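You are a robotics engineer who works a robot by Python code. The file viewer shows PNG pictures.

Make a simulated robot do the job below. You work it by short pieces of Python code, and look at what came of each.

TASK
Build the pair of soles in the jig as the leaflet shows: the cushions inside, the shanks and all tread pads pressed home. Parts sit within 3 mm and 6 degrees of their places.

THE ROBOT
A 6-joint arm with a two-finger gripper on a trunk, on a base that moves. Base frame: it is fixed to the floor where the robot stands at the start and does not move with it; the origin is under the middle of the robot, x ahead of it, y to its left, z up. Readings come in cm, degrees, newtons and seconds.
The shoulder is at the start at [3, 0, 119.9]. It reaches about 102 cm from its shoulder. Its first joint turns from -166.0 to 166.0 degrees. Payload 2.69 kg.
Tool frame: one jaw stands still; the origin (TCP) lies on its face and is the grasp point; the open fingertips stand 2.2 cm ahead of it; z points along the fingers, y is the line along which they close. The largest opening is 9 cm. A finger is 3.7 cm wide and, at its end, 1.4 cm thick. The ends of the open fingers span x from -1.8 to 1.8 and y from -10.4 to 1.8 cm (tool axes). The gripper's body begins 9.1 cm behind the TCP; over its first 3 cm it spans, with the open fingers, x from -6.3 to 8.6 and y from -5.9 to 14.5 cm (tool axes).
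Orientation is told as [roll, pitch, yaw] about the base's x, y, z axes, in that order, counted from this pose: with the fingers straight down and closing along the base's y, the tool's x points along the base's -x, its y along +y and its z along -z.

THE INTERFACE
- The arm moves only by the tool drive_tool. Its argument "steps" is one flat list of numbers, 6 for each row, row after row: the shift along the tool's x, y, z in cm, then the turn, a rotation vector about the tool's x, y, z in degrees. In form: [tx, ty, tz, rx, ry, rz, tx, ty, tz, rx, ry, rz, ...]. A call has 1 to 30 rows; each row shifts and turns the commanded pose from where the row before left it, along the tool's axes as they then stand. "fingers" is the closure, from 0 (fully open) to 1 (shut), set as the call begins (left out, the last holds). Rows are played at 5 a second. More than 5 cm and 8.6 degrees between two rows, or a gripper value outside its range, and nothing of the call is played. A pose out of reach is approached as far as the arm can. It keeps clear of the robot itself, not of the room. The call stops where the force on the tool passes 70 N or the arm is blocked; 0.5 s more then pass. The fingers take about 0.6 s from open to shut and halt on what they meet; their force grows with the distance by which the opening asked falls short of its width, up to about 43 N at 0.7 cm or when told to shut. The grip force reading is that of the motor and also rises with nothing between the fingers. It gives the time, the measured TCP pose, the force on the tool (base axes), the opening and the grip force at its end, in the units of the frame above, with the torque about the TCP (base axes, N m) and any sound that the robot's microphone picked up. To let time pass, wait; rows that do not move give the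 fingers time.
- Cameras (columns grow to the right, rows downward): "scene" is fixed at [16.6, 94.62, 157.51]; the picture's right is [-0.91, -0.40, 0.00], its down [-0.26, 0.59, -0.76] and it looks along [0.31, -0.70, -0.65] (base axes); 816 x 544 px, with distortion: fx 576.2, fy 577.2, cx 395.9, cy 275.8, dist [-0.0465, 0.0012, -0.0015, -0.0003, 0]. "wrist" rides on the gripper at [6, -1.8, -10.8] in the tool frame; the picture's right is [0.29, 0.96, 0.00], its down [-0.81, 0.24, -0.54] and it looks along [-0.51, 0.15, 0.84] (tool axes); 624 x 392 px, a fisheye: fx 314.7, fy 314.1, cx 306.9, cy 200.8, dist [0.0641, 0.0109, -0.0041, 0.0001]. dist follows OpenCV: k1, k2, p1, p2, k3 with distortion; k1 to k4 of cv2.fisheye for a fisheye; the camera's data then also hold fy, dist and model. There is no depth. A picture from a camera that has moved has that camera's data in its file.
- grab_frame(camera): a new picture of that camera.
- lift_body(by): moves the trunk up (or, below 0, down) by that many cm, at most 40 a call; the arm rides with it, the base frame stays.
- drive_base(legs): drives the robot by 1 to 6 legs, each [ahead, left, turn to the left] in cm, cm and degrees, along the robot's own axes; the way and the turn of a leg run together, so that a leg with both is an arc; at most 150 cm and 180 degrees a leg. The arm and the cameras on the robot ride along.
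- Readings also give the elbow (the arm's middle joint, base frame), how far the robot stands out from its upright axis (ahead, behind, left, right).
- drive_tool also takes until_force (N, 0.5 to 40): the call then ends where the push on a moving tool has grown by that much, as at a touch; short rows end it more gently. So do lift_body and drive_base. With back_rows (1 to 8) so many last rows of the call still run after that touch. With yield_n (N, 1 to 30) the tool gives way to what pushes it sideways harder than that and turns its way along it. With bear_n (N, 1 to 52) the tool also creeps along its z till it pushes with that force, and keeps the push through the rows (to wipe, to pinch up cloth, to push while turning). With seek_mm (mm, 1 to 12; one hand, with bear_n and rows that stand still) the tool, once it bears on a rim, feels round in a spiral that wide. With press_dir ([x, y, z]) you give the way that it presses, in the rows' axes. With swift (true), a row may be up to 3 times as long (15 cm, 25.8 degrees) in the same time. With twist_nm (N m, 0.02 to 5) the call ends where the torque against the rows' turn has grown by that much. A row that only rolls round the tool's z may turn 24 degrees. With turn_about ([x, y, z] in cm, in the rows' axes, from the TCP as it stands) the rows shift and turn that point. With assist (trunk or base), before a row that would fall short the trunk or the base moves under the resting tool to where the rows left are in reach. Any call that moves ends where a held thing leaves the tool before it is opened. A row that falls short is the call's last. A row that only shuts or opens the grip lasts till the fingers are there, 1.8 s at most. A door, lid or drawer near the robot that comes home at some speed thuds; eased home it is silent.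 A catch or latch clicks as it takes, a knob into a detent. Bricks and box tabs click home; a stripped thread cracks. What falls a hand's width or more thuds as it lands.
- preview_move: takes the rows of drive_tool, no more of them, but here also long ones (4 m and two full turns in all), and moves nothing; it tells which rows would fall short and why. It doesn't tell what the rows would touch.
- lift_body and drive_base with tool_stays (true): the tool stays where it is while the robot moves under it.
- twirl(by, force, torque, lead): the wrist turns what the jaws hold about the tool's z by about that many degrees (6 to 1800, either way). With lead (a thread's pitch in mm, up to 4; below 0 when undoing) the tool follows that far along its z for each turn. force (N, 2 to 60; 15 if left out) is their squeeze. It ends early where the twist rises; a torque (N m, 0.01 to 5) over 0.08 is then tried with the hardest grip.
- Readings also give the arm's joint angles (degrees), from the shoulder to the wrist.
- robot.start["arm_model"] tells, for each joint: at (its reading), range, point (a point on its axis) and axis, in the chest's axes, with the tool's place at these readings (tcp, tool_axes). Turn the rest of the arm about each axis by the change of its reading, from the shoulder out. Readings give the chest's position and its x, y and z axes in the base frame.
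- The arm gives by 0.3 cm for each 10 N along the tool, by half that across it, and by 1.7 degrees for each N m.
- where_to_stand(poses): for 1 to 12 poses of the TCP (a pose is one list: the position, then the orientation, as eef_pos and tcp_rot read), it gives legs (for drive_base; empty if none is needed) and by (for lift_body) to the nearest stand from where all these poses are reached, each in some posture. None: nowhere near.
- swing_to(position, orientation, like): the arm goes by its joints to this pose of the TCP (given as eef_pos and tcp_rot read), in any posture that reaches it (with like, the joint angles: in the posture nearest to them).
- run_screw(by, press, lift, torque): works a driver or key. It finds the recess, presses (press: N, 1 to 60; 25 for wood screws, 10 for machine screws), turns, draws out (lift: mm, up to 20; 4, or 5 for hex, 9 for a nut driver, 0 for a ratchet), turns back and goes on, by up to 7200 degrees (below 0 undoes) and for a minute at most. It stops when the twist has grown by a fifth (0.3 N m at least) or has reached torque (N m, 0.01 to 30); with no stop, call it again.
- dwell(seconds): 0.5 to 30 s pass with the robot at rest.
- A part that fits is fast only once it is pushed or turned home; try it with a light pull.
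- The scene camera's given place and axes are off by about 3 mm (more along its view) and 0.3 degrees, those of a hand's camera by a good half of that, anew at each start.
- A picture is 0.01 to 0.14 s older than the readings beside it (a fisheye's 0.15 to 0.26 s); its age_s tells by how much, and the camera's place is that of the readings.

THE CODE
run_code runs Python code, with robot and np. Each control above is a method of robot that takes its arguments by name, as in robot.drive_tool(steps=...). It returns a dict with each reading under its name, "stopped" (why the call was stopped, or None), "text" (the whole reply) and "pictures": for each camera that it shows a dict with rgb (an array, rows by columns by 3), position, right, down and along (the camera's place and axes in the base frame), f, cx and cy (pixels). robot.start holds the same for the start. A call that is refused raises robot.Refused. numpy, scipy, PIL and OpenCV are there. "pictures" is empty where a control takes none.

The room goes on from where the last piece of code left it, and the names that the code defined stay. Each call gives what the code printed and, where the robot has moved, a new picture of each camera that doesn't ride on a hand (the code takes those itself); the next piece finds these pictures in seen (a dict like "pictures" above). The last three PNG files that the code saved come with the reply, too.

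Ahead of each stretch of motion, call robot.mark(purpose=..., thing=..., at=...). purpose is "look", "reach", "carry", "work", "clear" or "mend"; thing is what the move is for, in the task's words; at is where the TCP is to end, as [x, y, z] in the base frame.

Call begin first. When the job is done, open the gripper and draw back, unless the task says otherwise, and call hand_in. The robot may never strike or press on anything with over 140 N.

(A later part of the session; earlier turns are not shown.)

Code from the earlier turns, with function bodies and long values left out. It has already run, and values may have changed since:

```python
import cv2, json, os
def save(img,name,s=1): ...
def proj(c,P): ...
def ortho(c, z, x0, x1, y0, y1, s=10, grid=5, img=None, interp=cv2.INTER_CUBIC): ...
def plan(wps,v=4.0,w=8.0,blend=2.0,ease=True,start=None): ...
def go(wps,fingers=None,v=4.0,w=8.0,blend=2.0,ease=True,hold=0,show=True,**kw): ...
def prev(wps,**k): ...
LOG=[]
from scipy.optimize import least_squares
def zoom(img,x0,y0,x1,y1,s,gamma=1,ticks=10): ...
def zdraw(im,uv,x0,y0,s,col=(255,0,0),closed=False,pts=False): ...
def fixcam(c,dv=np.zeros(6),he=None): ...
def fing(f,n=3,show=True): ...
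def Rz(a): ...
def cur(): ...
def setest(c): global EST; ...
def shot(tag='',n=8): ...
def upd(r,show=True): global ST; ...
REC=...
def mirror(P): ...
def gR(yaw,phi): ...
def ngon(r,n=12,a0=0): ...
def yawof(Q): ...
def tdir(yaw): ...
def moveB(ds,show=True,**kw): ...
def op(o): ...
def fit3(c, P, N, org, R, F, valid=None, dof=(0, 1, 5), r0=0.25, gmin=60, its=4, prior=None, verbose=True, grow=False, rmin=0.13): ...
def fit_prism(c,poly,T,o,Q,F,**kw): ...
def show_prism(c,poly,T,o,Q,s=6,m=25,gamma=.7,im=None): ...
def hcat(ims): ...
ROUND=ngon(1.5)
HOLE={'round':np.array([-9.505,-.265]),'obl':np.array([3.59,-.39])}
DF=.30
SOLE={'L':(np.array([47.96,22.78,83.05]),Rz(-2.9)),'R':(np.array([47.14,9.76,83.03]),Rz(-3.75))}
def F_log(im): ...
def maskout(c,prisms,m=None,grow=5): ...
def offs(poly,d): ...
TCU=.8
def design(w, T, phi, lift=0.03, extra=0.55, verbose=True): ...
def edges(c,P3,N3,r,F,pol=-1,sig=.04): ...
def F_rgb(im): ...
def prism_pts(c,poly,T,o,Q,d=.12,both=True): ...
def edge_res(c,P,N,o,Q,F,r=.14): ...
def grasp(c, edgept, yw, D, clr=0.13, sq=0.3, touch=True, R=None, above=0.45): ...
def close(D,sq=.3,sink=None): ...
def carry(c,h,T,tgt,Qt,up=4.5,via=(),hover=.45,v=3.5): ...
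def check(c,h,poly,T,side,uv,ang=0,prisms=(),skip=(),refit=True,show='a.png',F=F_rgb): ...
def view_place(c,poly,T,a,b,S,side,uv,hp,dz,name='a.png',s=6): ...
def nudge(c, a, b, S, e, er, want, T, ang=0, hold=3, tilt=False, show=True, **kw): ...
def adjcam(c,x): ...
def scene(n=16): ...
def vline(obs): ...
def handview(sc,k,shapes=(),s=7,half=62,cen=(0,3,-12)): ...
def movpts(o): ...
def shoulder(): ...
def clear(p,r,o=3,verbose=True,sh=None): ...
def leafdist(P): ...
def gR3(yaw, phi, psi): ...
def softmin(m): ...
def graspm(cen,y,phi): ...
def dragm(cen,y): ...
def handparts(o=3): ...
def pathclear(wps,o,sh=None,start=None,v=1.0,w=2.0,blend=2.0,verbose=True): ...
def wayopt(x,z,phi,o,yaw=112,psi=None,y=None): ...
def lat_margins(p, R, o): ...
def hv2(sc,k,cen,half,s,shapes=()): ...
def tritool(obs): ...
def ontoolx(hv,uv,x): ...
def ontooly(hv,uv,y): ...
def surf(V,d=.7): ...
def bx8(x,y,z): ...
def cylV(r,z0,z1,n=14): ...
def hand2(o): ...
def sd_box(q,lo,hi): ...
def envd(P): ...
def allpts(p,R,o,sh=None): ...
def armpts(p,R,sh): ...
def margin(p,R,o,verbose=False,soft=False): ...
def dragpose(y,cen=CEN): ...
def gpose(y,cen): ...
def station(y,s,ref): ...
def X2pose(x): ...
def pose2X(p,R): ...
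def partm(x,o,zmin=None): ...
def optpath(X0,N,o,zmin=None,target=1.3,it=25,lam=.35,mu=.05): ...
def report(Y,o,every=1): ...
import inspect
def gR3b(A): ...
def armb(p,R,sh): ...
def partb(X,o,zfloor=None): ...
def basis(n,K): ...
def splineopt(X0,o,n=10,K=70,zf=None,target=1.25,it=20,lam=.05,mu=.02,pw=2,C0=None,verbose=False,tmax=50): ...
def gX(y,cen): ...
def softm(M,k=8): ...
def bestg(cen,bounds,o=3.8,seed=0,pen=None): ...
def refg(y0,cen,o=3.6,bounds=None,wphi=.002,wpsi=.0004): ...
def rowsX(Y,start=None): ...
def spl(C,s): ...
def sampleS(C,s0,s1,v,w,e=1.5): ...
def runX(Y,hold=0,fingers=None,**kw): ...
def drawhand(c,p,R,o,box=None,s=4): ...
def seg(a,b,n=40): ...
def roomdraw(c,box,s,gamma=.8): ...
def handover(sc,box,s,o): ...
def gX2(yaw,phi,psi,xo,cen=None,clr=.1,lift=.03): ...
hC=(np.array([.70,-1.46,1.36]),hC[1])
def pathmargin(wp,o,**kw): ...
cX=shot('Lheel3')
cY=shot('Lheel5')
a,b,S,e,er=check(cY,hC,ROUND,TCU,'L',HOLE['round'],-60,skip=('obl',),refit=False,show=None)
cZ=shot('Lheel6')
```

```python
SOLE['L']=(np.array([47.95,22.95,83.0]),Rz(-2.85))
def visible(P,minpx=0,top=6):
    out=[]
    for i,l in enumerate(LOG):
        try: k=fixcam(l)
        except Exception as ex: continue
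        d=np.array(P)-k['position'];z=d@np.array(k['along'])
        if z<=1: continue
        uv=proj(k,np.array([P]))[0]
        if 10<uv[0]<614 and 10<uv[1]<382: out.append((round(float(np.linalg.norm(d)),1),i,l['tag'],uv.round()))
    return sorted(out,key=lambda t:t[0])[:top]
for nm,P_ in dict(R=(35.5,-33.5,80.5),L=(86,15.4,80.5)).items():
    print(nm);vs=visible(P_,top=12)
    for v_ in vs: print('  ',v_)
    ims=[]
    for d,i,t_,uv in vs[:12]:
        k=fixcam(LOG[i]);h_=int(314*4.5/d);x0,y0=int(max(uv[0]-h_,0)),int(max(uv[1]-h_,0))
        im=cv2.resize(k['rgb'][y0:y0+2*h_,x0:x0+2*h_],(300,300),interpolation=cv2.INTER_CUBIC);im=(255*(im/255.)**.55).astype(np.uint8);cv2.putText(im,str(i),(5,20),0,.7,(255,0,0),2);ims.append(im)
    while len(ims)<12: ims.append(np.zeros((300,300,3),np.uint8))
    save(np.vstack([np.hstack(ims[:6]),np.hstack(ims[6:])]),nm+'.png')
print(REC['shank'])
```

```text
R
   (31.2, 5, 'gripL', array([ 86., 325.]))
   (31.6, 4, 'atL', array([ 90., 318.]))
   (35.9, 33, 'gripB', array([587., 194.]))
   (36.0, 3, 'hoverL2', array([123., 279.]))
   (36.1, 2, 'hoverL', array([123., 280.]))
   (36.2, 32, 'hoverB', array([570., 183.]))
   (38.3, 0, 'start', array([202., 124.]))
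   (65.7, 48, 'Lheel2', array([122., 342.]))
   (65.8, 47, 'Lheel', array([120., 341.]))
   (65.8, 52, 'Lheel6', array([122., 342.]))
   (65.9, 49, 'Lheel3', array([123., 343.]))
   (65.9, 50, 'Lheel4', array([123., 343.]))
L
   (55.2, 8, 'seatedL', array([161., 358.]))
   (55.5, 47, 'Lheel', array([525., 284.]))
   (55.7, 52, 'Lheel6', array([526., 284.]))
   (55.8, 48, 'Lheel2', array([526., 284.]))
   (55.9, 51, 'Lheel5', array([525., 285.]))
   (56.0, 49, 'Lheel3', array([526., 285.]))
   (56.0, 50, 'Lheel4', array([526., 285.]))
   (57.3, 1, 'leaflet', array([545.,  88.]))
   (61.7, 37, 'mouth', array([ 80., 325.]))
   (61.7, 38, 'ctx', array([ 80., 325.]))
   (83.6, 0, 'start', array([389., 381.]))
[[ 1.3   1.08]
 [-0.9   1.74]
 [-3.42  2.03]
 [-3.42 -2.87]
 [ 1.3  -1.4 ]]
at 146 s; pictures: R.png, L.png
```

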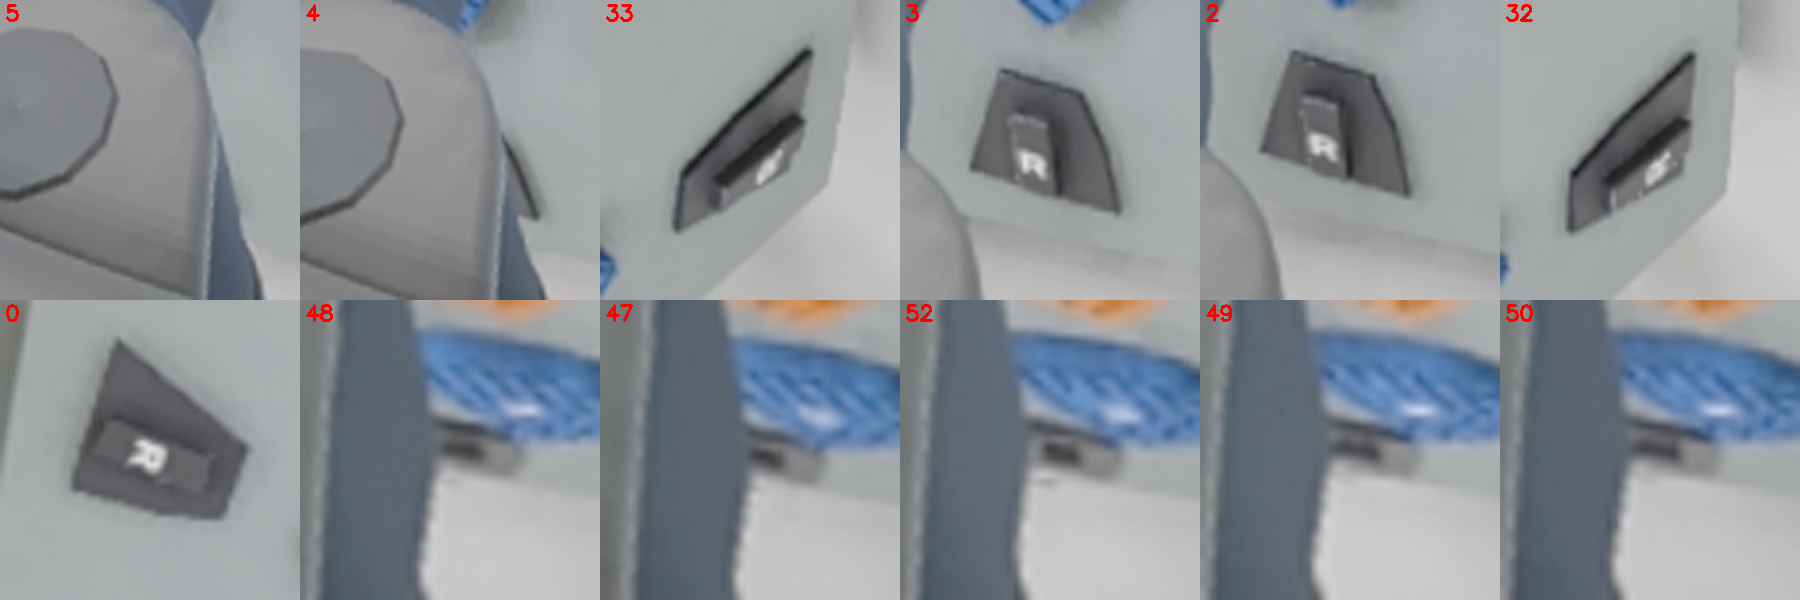

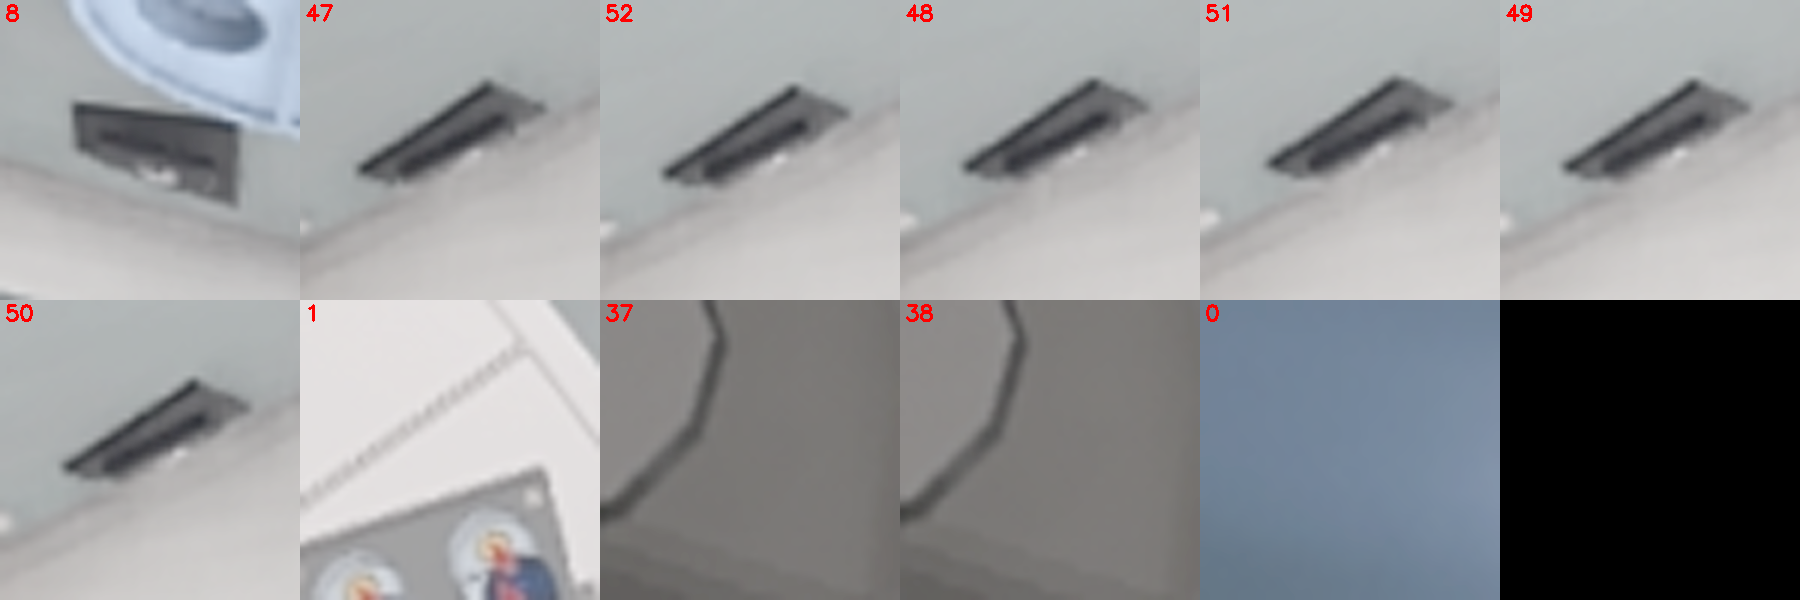

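```python
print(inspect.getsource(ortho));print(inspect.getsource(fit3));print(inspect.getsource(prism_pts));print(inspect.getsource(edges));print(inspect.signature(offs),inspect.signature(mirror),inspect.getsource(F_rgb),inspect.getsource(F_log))
ims=[]
for i in (0,2,32): ims.append(ortho(fixcam(LOG[i]),80.4,31,40,-38,-29,60,1))
save(hcat(ims),'R.png')
sNow=scene(4)
ims=[ortho(k_,80.4,81.5,90.5,11,20,60,1) for k_ in (sNow,fixcam(LOG[8]),cZ)]
save(hcat(ims),'L.png')
```

```text
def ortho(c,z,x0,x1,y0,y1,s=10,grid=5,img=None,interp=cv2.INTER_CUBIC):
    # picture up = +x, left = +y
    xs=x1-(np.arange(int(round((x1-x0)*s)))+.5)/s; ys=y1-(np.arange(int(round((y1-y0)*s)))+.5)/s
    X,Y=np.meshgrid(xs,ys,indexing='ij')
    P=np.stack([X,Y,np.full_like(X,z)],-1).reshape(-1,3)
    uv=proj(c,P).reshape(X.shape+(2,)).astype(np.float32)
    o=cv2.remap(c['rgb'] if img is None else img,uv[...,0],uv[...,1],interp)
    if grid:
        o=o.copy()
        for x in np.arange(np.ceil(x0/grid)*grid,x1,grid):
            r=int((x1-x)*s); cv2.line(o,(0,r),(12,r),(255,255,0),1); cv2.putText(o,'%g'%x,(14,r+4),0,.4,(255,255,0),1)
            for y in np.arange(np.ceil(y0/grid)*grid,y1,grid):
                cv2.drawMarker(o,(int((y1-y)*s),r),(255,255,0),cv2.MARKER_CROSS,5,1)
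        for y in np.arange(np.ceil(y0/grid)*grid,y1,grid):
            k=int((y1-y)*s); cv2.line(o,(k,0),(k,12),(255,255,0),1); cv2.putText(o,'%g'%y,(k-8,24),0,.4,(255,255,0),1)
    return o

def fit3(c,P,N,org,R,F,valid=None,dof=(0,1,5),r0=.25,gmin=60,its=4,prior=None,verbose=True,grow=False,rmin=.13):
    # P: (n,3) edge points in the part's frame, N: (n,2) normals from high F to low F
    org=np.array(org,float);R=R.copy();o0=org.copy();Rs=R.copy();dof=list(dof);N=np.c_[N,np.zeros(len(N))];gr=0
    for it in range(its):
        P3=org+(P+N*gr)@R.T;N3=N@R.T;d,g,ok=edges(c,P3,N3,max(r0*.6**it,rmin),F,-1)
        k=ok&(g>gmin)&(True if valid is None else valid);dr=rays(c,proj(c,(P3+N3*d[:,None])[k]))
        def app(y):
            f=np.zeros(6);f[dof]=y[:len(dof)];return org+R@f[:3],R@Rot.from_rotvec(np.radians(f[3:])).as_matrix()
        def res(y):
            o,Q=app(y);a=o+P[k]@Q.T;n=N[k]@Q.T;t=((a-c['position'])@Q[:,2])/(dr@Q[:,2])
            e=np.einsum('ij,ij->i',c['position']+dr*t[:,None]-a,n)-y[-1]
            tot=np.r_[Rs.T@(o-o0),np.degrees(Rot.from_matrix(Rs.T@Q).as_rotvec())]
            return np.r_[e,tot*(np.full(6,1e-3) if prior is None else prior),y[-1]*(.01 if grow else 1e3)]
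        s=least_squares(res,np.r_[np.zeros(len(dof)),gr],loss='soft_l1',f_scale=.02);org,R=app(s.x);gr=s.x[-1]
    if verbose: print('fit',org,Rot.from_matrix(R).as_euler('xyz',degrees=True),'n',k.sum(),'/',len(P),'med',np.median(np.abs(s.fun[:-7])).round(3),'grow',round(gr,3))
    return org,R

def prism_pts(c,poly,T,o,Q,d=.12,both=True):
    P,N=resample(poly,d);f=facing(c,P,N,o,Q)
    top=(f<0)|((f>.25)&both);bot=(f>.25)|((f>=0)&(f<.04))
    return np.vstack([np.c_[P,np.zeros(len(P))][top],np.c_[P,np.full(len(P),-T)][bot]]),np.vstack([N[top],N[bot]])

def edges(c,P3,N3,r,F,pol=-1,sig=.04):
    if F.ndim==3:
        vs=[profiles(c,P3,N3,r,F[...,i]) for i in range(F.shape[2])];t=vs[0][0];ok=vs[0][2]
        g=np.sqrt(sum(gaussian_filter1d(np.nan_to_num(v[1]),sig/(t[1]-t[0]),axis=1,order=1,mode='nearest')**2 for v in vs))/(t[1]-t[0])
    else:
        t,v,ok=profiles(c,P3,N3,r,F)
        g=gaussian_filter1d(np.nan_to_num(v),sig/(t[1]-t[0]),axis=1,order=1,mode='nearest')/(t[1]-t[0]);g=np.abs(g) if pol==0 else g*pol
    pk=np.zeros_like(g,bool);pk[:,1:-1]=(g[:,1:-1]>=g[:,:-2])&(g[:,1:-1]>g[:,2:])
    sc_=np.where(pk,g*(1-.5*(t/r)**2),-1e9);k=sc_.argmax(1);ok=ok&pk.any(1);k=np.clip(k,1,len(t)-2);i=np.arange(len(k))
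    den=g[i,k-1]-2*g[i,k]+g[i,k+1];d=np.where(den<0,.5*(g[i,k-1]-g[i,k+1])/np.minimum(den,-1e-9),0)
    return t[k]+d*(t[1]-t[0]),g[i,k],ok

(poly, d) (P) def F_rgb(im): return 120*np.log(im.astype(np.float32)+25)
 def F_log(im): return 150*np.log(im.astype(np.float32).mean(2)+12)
at 146 s; pictures: R.png, L.png
```

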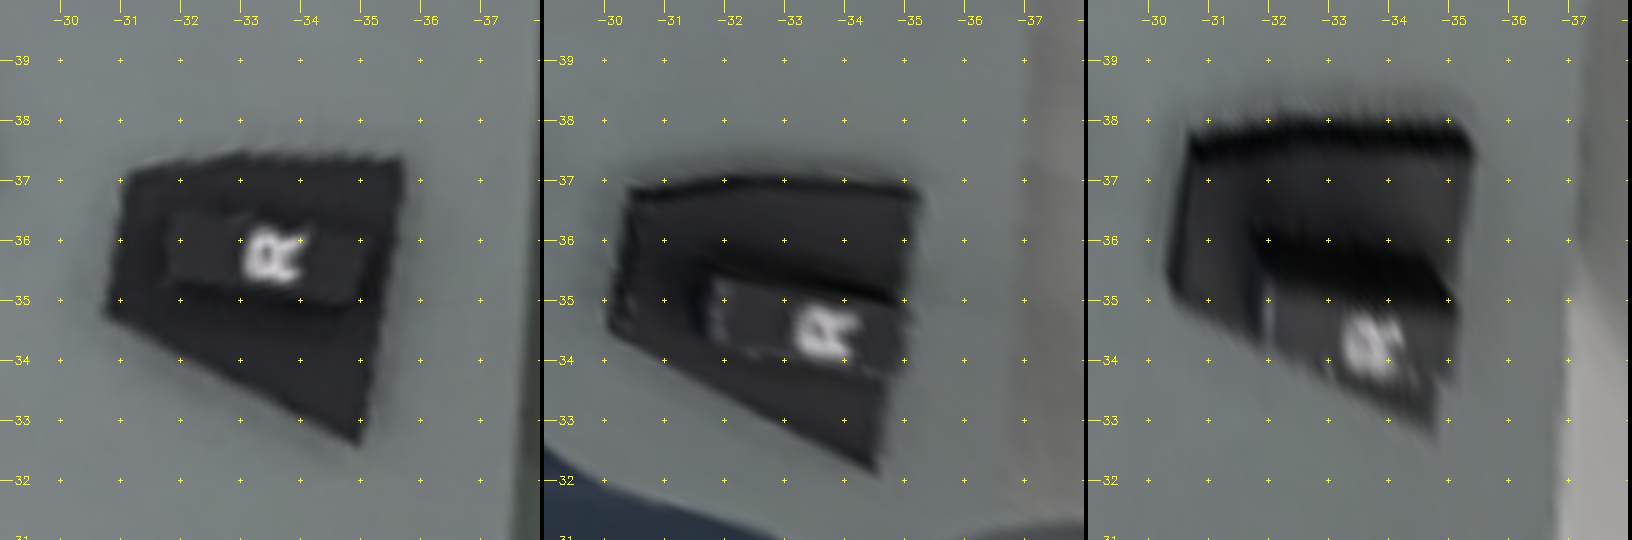

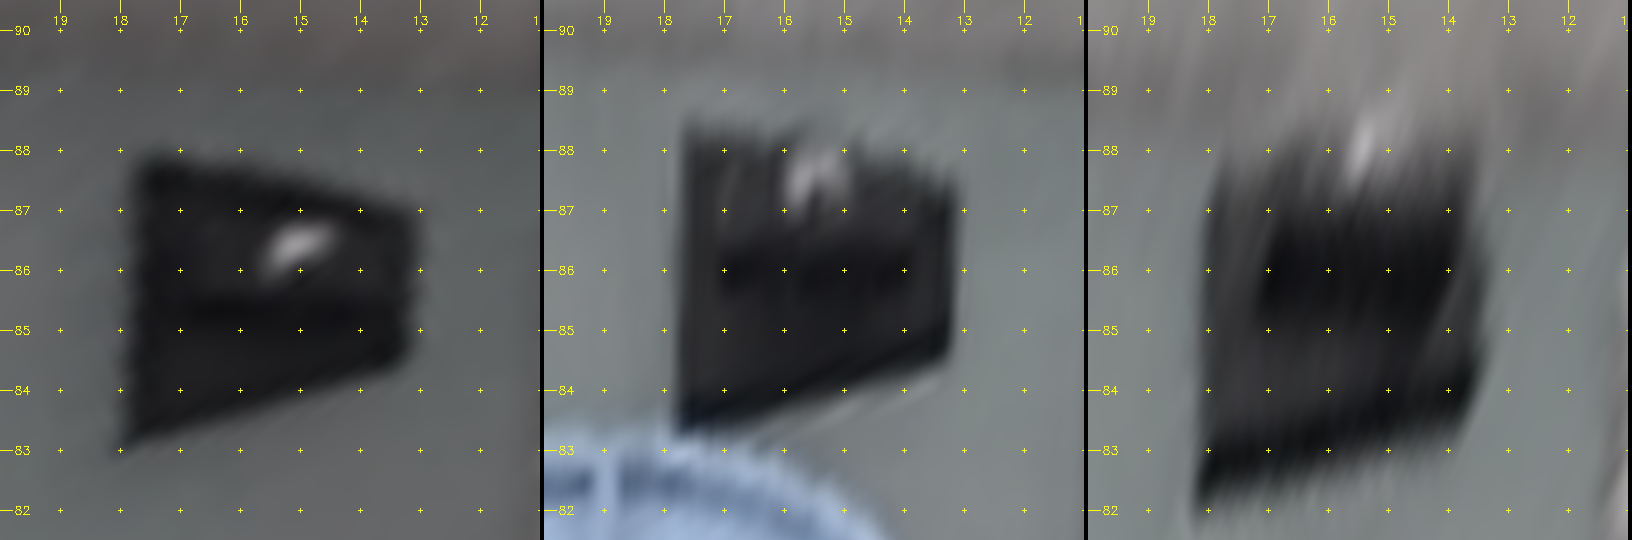

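```python
SHK={'L':offs(REC['shank'],-.05)};SHK['R']=mirror(SHK['L']);print(SHK)
def init_pose(poly_pts,world_pts,z):
    A=np.array(poly_pts,float);B=np.array(world_pts,float);a0,b0=A.mean(0),B.mean(0);H_=(A-a0).T@(B-b0);th=np.degrees(np.arctan2(H_[0,1]-H_[1,0],H_[0,0]+H_[1,1]))
    Q=Rz(th);return np.r_[b0-Q[:2,:2]@a0,z],Q
cor=[(1.25,-1.04),(-3.37,-1.97),(-3.37,2.8),(1.25,1.36)]
W0={0:[(37.1,-31.15),(37.4,-35.7),(32.6,-35.0),(34.75,-30.75)],2:[(36.75,-30.45),(36.75,-35.25),(32.1,-34.55),(34.5,-30.1)],32:[(37.35,-30.8),(37.35,-35.45),(32.65,-34.75),(35,-30.45)]}
RT={0:[(36.55,-31.9),(36.15,-35.1),(34.85,-34.95),(35.3,-31.75)],2:[(35.4,-31.85),(34.95,-35.1),(33.75,-34.95),(34.2,-31.65)],32:[(35.35,-31.95),(34.9,-35.15),(33.6,-35.05),(34.1,-31.9)]}
obs=[];ims=[]
for i in W0:
    k_=fixcam(LOG[i]);o_,Q_=init_pose(cor,W0[i],80.42);o_,Q_=fit_prism(k_,SHK['R'],.27,o_,Q_,F_rgb(k_['rgb']),r0=.25,dof=[0,1,5])
    cam=Q_.T@(k_['position']-o_);pts=(np.c_[RT[i],np.full(4,80.4)]-o_)@Q_;obs.append((cam,pts));ims.append(show_prism(k_,SHK['R'],.27,o_,Q_,s=10,m=8,gamma=.5))
    if i==0: SKR=(o_,Q_)
def rres(y):
    u0,u1,v0,v1,h=y;C_=np.array([(u1,v0),(u0,v0),(u0,v1),(u1,v1)]);r=[]
    for cam,pts in obs:
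        d=pts-cam;t=(h-cam[2])/d[:,2];r.append(((cam+d*t[:,None])[:,:2]-C_).ravel())
    return np.concatenate(r)
s_=least_squares(rres,[-2.7,.5,-.6,.6,.6]);print(s_.x,np.abs(s_.fun).mean());save(hcat(ims),'R.png')
```

```text
{'L': array([[ 1.25 ,  1.043],
       [-0.91 ,  1.691],
       [-3.37 ,  1.974],
       [-3.37 , -2.802],
       [ 1.25 , -1.363]]), 'R': array([[ 1.25 ,  1.363],
       [-3.37 ,  2.802],
       [-3.37 , -1.974],
       [-0.91 , -1.691],
       [ 1.25 , -1.043]])}
fit [ 35.928 -32.148  80.42 ] [ 0.    0.   80.36] n 160 / 160 med 0.039 grow -0.0
fit [ 35.392 -31.651  80.42 ] [ 0.     0.    81.609] n 154 / 200 med 0.047 grow -0.0
fit [ 36.06  -31.899  80.42 ] [ 0.     0.    80.369] n 200 / 200 med 0.044 grow -0.0
[-2.76   0.406 -0.374  0.849  0.491] 0.040249440086906126
at 146 s; pictures: R.png
```

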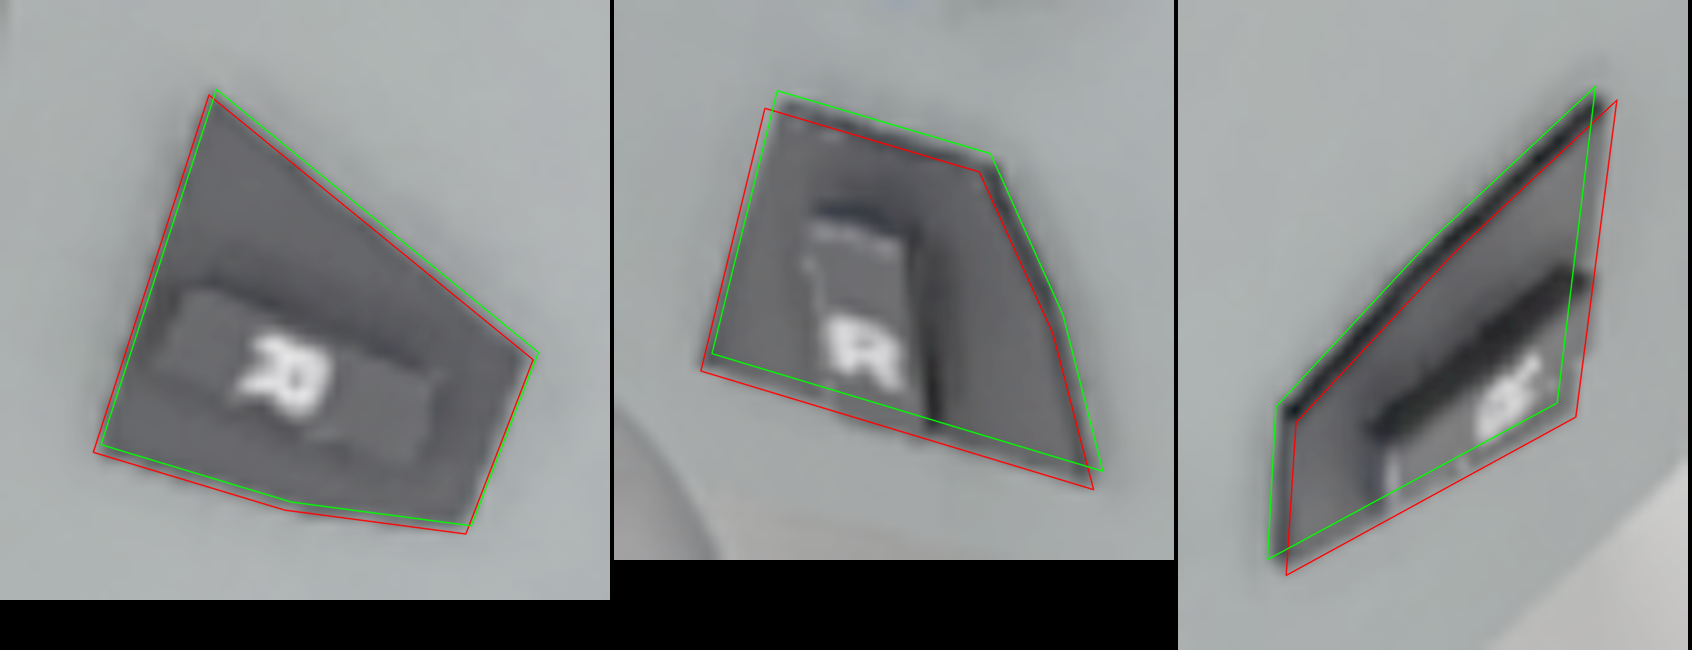

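```python
SHK={'L':offs(REC['shank'],-.08)};SHK['R']=mirror(SHK['L']);TSH=.22
RIB={'R':np.array([(.41,-.37),(.41,.85),(-2.76,.85),(-2.76,-.37)])};RIB['L']=mirror(RIB['R'])
Ds=design(3.17,.52,9,extra=.35)
o_,Q_=np.array([35.9,-31.95,80.37]),Rz(80.7);yw=80.7-90
ep=o_+Q_@[.41,.24,0];g=ep+tdir(yw)*(.13-Ds['hf']);g[2]=80.37+Ds['Hpre'];print(g)
Rg=gR(yw,9);p0,R1=cur()
wp=[(p0+[0,0,2.5],R1),((46,5,90),gR3(-55,9,8)),((45,-18,90),gR3(-25,9,2)),(g+[1,2,4.5],Rg),(g+[0,0,2.2],Rg)]
print(pathmargin(wp,3.5,v=4,blend=3));prev(wp)
robot.mark(purpose='reach',thing='R shank',at=[float(v) for v in g])
rows=plan(wp,v=4,blend=3);print(len(rows),rows[:3].round(2))
```

```text
{'w': 3.17, 'T': 0.52, 'phi': 9.0, 'o': 3.11, 'pre': 3.46, 'H': 2.2, 'Hpre': 2.25, 'hf': 0.27, 'tip': 0.19, 'ballb': 0.03}
[ 35.708 -31.64   82.624]
[9.  9.  9.  9.  9.  9.  9.  9.  9.  9.  9.  9.  9.  9.  8.3 5.1 2.7 2. ]
18 every row is in reach
18 [[-0.35  0.2  -1.14  0.   -0.    0.  ]
 [-2.53  0.34 -0.66 -0.43  1.41 -2.3 ]
 [-3.67  0.11  0.56 -0.7   2.3  -3.73]]
at 146 s; pictures: scene
```

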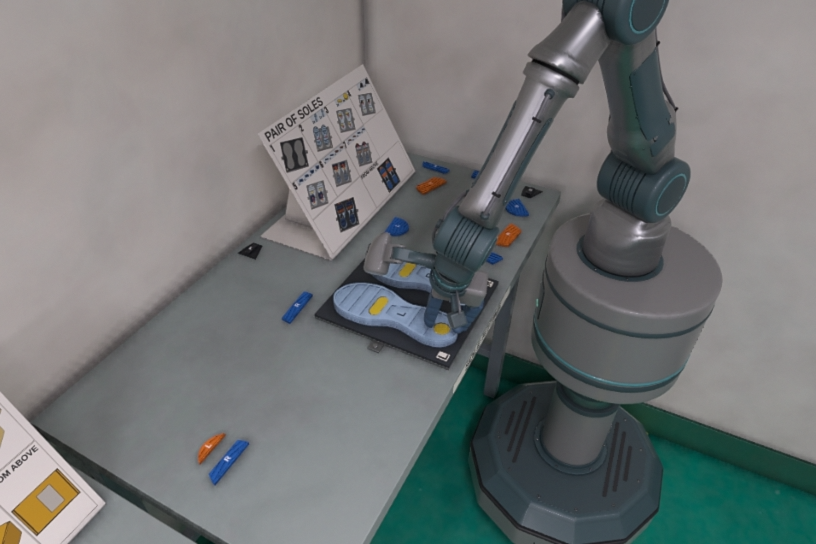

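```python
r=go(wp,v=4,blend=3,hold=4)
c1=shot('hoverSR')
def show2(c,side,o,Q,s=7,m=20,gamma=.5):
    poly=SHK[side];top=proj(c,o+np.c_[poly,np.zeros(len(poly))]@Q.T);x0,y0=np.maximum(top.min(0)-m,0).astype(int);x1,y1=(top.max(0)+m).astype(int)
    im=zoom(c['rgb'],x0,y0,min(x1,624),min(y1,392),s,gamma,0);im2=im.copy()
    for P_,z,col in ((poly,0,(255,0,0)),(poly,-TSH,(0,255,0)),(RIB[side],HRB,(255,255,0)),(RIB[side],0,(0,255,255))): zdraw(im,proj(c,o+np.c_[P_,np.full(len(P_),z)]@Q.T),x0,y0,s,col,True)
    return hcat([im,im2])
HRB=.52
o1,Q1=fit_prism(c1,SHK['R'],TSH,o_,Q_,F_rgb(c1['rgb']),r0=.5,dof=[0,1,5]);save(show2(c1,'R',o1,Q1),'a.png')
```

```text
t 151.1 pos [35.83, -31.58, 84.6] rot [9.5, -0.2, -9.1] F [-0.5, 0.3, -0.1] M [0.02, 0.05, 0.01] open 3.16 grip 0.0 | stop: 
    ['mean force: [-0.01, -0.07, -0.24]']
fit [ 35.968 -32.062  80.37 ] [ 0.     0.    80.469] n 43 / 98 med 0.014 grow 0.0
at 151 s; pictures: scene, a.png
```

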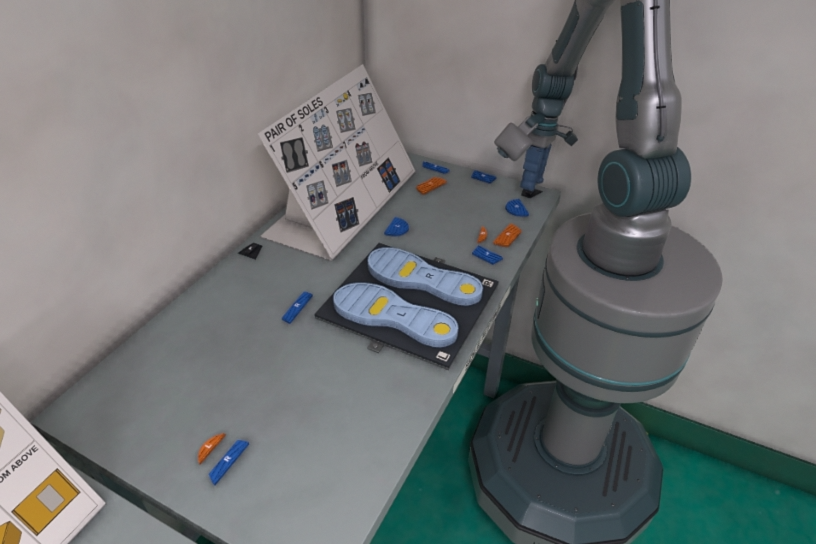

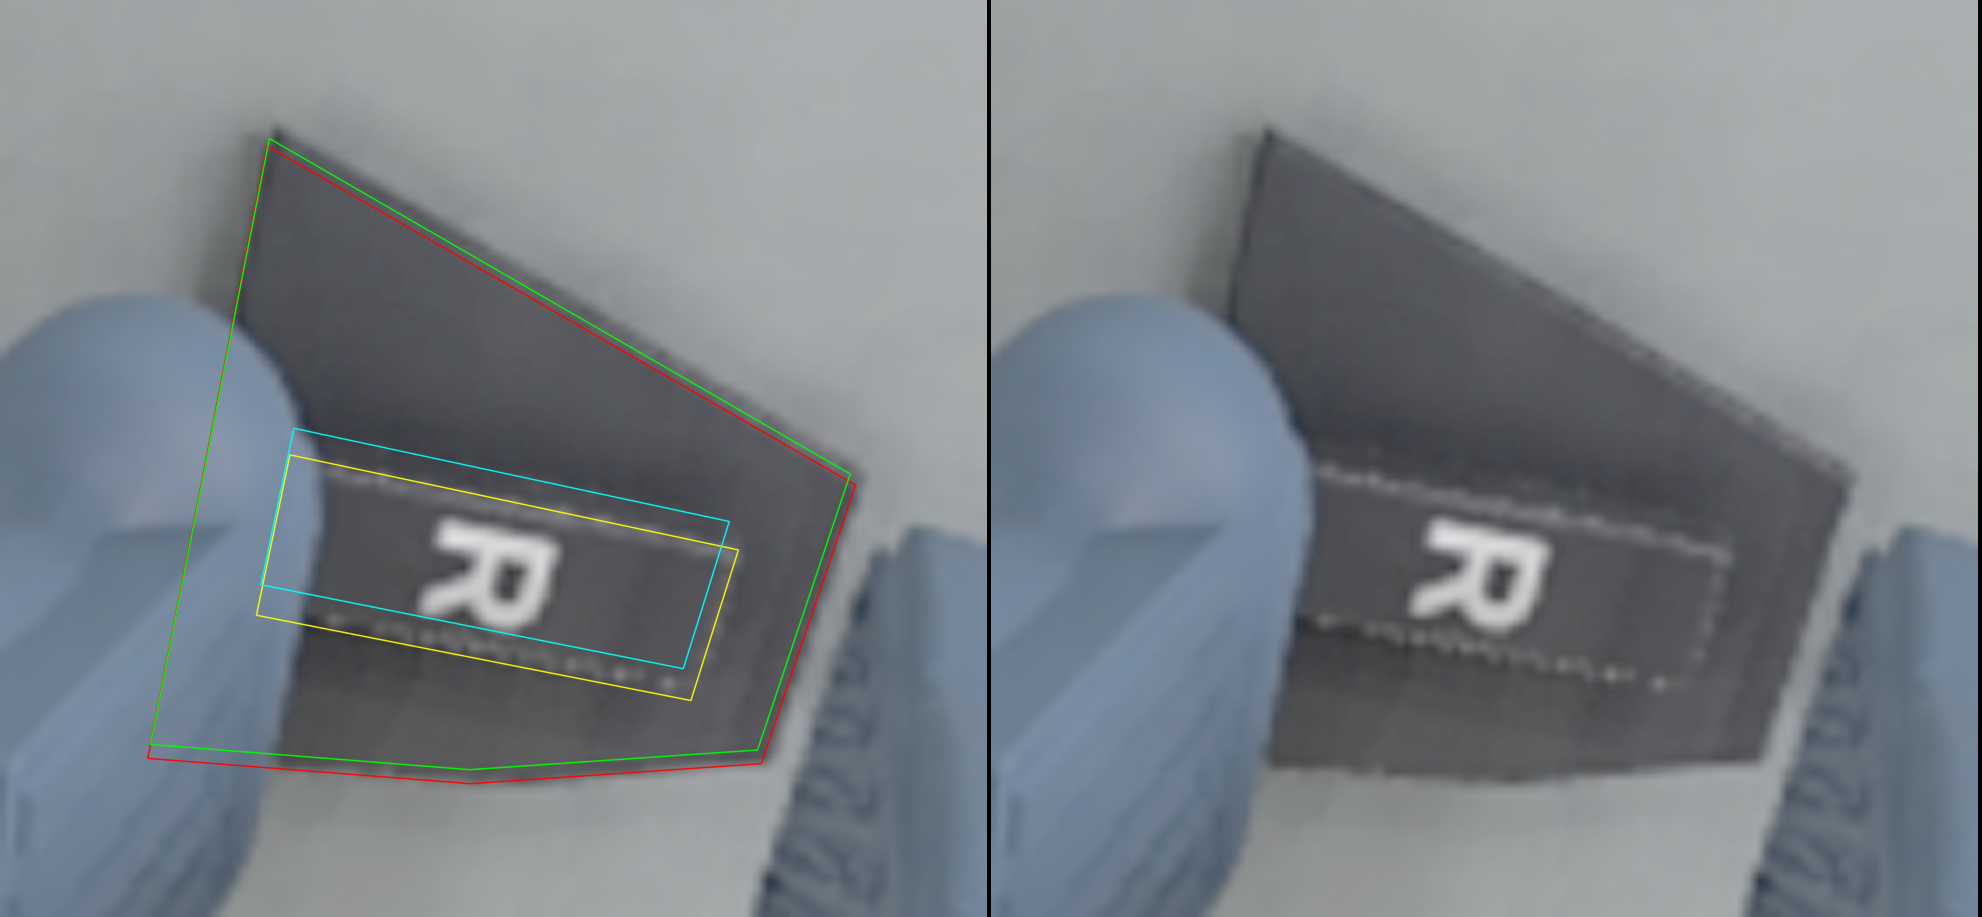

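```python
def grasp2(c,edgept,R,D,zs,clr=.13,above=.5,fingers=None,yw=None,f=2.0,dz=0):
    yw=pose2X(np.zeros(3),R)[3] if yw is None else yw
    g=np.array(edgept,float)+tdir(yw)*(clr-D['hf']);setest(c);z=zs+D['Hpre']+dz
    rows=plan([([g[0],g[1],max(z+1.0,min(c['p'][2]-.8,z+2))],R),([g[0],g[1],z+above],R)],v=1.5,blend=.4)
    n=int((above+.4)/.15);rows=np.vstack([rows,np.tile(np.r_[R.T@[0,0,-.15],0,0,0],(n,1))])
    kw={} if fingers is None else dict(fingers=float(fingers))
    r=upd(robot.drive_tool(steps=[float(x) for x in rows.ravel()],until_force=f,**kw))
    print('   touch at surface z',round(r['eef_pos'][2]-D['Hpre']-dz,2),'(expected',zs,')');return r
Ds=design(3.12,.52,8.5,extra=.45);yw=yawof(Q1)-90
r=grasp2(c1,o1+Q1@[.44,.24,0],gR(yw,8.5),Ds,80.37,clr=.12,fingers=op(3.55))
c2=shot('atSR');o2,Q2=fit_prism(c2,SHK['R'],TSH,o1,Q1,F_rgb(c2['rgb']),r0=.3,dof=[0,1,5]);save(show2(c2,'R',o2,Q2,s=6),'a.png')
print(((o2+np.c_[RIB['R'],np.full(4,HRB)]@Q2.T-c2['p'])@c2['R']).round(2))
```

```text
{'w': 3.12, 'T': 0.52, 'phi': 8.5, 'o': 3.07, 'pre': 3.52, 'H': 2.15, 'Hpre': 2.23, 'hf': 0.24, 'tip': 0.15, 'ballb': 0.03}
t 153.4 pos [35.96, -31.7, 82.63] rot [8.2, 0.0, -9.6] F [-0.5, 0.5, 1.0] M [-0.01, -0.01, -0.02] open 3.57 grip 0.1 | stop: stopped in row 8: the force on the tool changed by as much as was aske
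   touch at surface z 80.4 (expected 80.37 )
fit [ 35.96  -31.958  80.37 ] [ 0.     0.    80.963] n 80 / 142 med 0.022 grow 0.0
[[-0.53 -0.04  1.71]
 [ 0.69 -0.05  1.71]
 [ 0.66 -3.19  1.26]
 [-0.56 -3.18  1.27]]
at 153 s; pictures: scene, a.png
```

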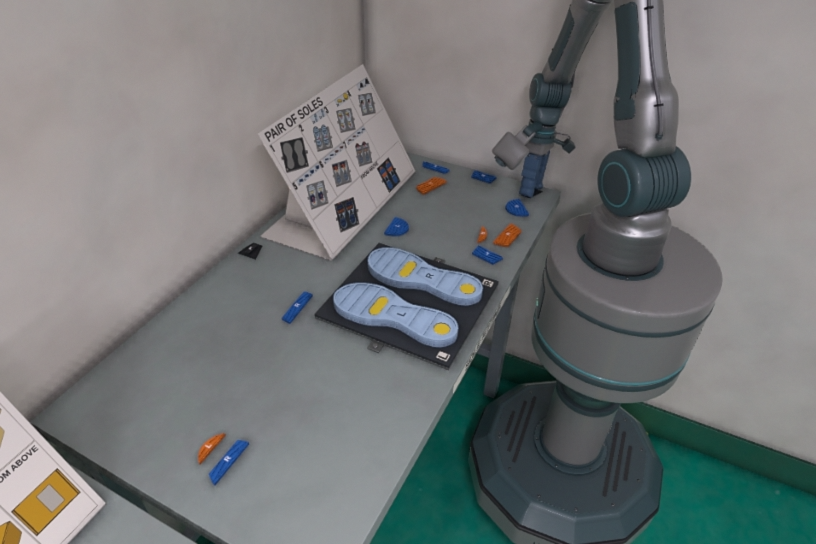

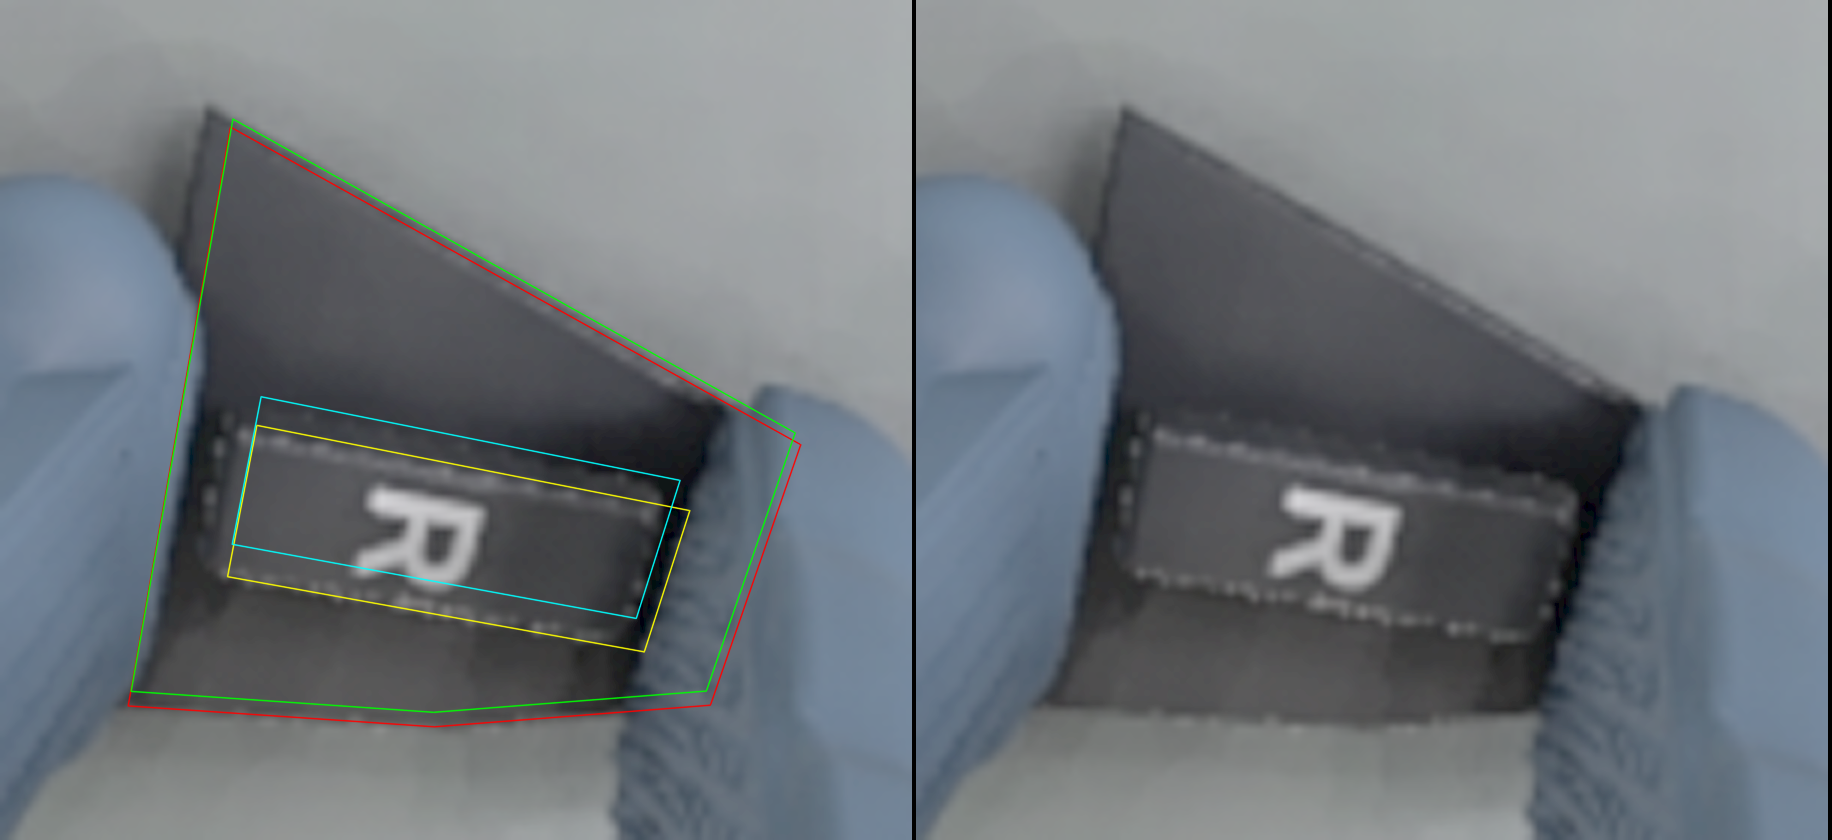

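```python
r=close(Ds,sq=.35,sink=.08)
c3=shot('gripSR')
k3=dict(c3);k3['mask']=maskout(c3,[])
o3,Q3=fit_prism(k3,SHK['R'],TSH,o2+Q2@[-.05,0,0],Q2,F_rgb(c3['rgb']),r0=.25,dof=[0,1,5],gmin=40);save(show2(c3,'R',o3,Q3,s=6),'a.png')
print(((o3+np.c_[RIB['R'],np.full(4,HRB)]@Q3.T-c3['p'])@c3['R']).round(2))
```

```text
t 155.0 pos [35.88, -31.6, 82.9] rot [7.9, 0.1, -9.7] F [0.4, 3.7, 14.3] M [-0.36, 0.08, -0.02] open 2.57 grip 0.1 | stop: 
    ['mean force: [0.34, 4.11, 14.28]']
fit [ 35.845 -32.438  80.37 ] [ 0.     0.    81.965] n 55 / 126 med 0.017 grow -0.0
[[-0.49 -0.64  1.95]
 [ 0.73 -0.67  1.95]
 [ 0.64 -3.81  1.51]
 [-0.58 -3.78  1.51]]
at 155 s; pictures: scene, a.png
```

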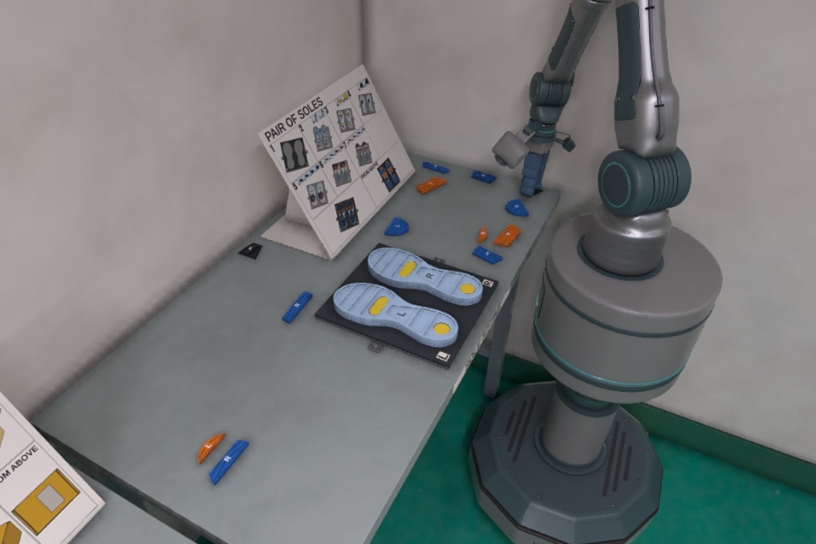

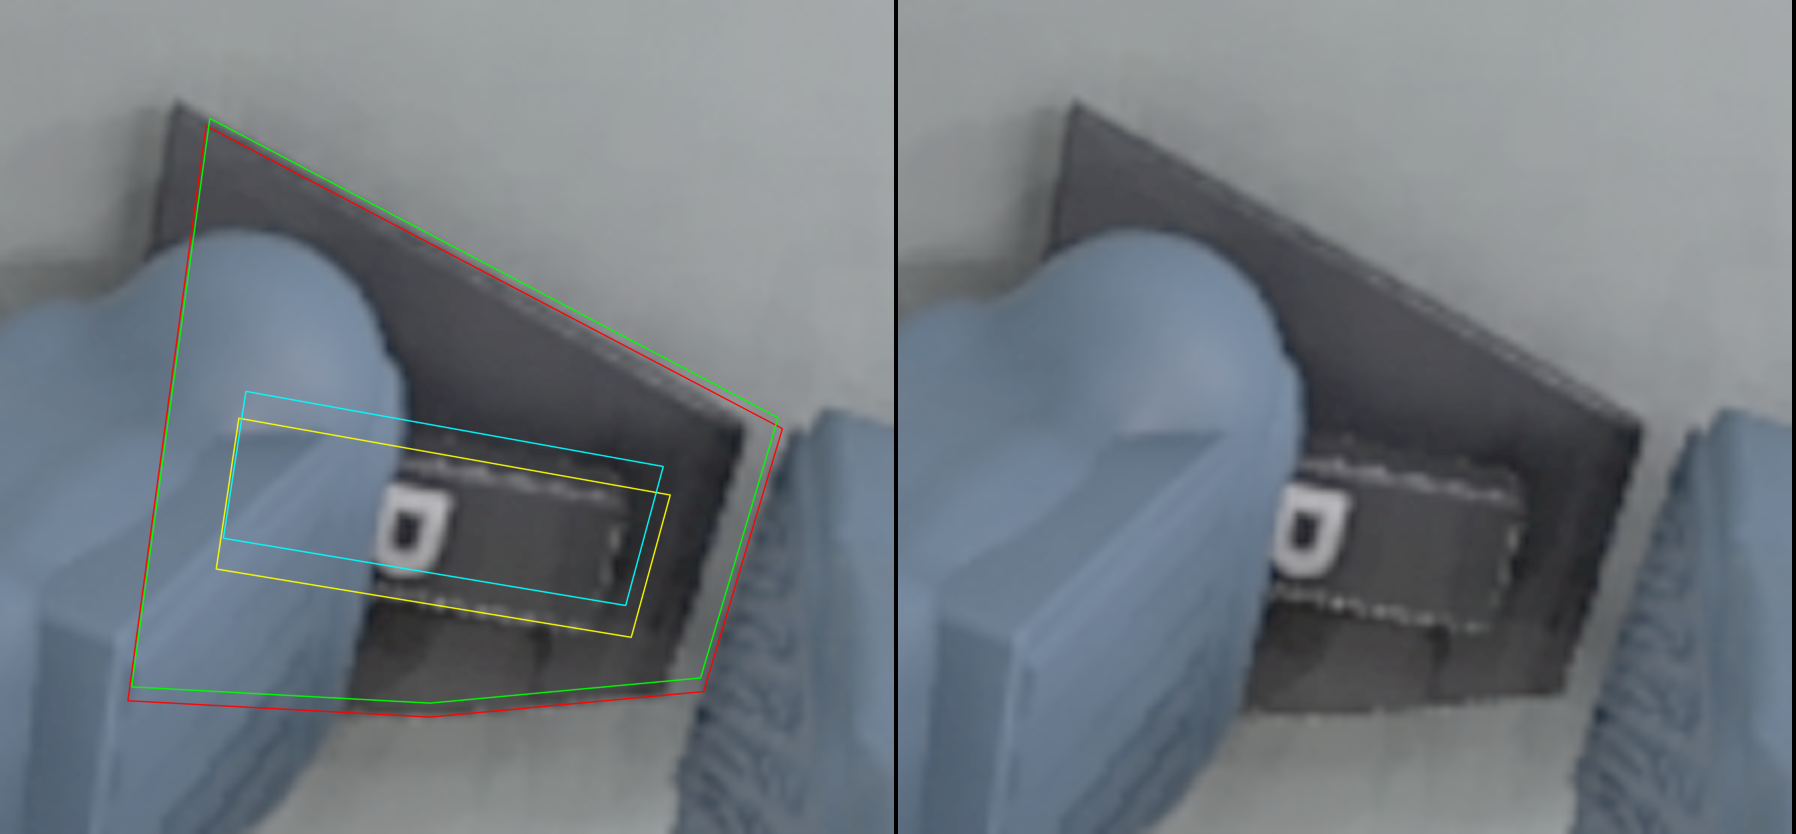

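```python
robot.mark(purpose='mend',thing='R shank',at=[35.8,-32.2,83.8])
r=moveB([(0,0,.5),(0,0,.5),(0,-.3,.3),(0,-.2,0),(0,0,0),(0,0,0),(0,0,0)])
r=fing(op(3.75),3)
c4=shot('mendSR');TSH=.3;HRB=.5
o4,Q4=fit_prism(c4,SHK['R'],TSH,np.array([35.83,-32.7,80.45]),Rz(82),F_rgb(c4['rgb']),r0=.4,dof=[0,1,5],gmin=40);save(show2(c4,'R',o4,Q4,s=6),'a.png')
def ortho_part(c,o,Q,z,u0,u1,v0,v1,s=100,gamma=.5):
    us=u0+(np.arange(int((u1-u0)*s))+.5)/s;vs=v1-(np.arange(int((v1-v0)*s))+.5)/s;U_,V_=np.meshgrid(us,vs)
    uv=proj(c,o+np.stack([U_,V_,np.full_like(U_,z)],-1).reshape(-1,3)@Q.T).reshape(U_.shape+(2,)).astype(np.float32)
    im=cv2.remap(c['rgb'],uv[...,0],uv[...,1],cv2.INTER_CUBIC);im=(255*(im/255.)**gamma).astype(np.uint8)
    for u in np.arange(np.ceil(u0*2)/2,u1,.5):
        for v in np.arange(np.ceil(v0*2)/2,v1,.5): cv2.drawMarker(im,(int((u-u0)*s),int((v1-v)*s)),(255,255,0),cv2.MARKER_CROSS,5,1)
        if u%1==0: cv2.putText(im,'%g'%u,(int((u-u0)*s)-6,14),0,.45,(255,255,0),1)
    for v in np.arange(np.ceil(v0),v1): cv2.putText(im,'%g'%v,(2,int((v1-v)*s)+4),0,.45,(255,255,0),1)
    return im
save(hcat([ortho_part(c4,o4,Q4,.45,-4,2,-2.5,3.2,140),ortho_part(c4,o4,Q4,0,-4,2,-2.5,3.2,140)]),'b.png')
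```

```text
t 156.5 pos [35.81, -32.32, 83.75] rot [8.3, 0.3, -9.6] F [0.6, -0.6, 0.0] M [-0.01, -0.02, 0.0] open 2.72 grip 0.1 | stop: 
    ['mean force: [-0.09, -0.42, -0.14]']
t 157.7 pos [35.88, -32.09, 83.87] rot [8.3, 0.4, -9.6] F [-0.7, 0.7, -0.5] M [0.03, 0.01, 0.01] open 3.74 grip 0.1 | stop: 
    ['mean force: [-0.02, -0.04, -0.12]']
fit [ 35.752 -32.876  80.45 ] [ 0.     0.    80.758] n 45 / 98 med 0.015 grow 0.0
at 158 s; pictures: scene, a.png, b.png
```

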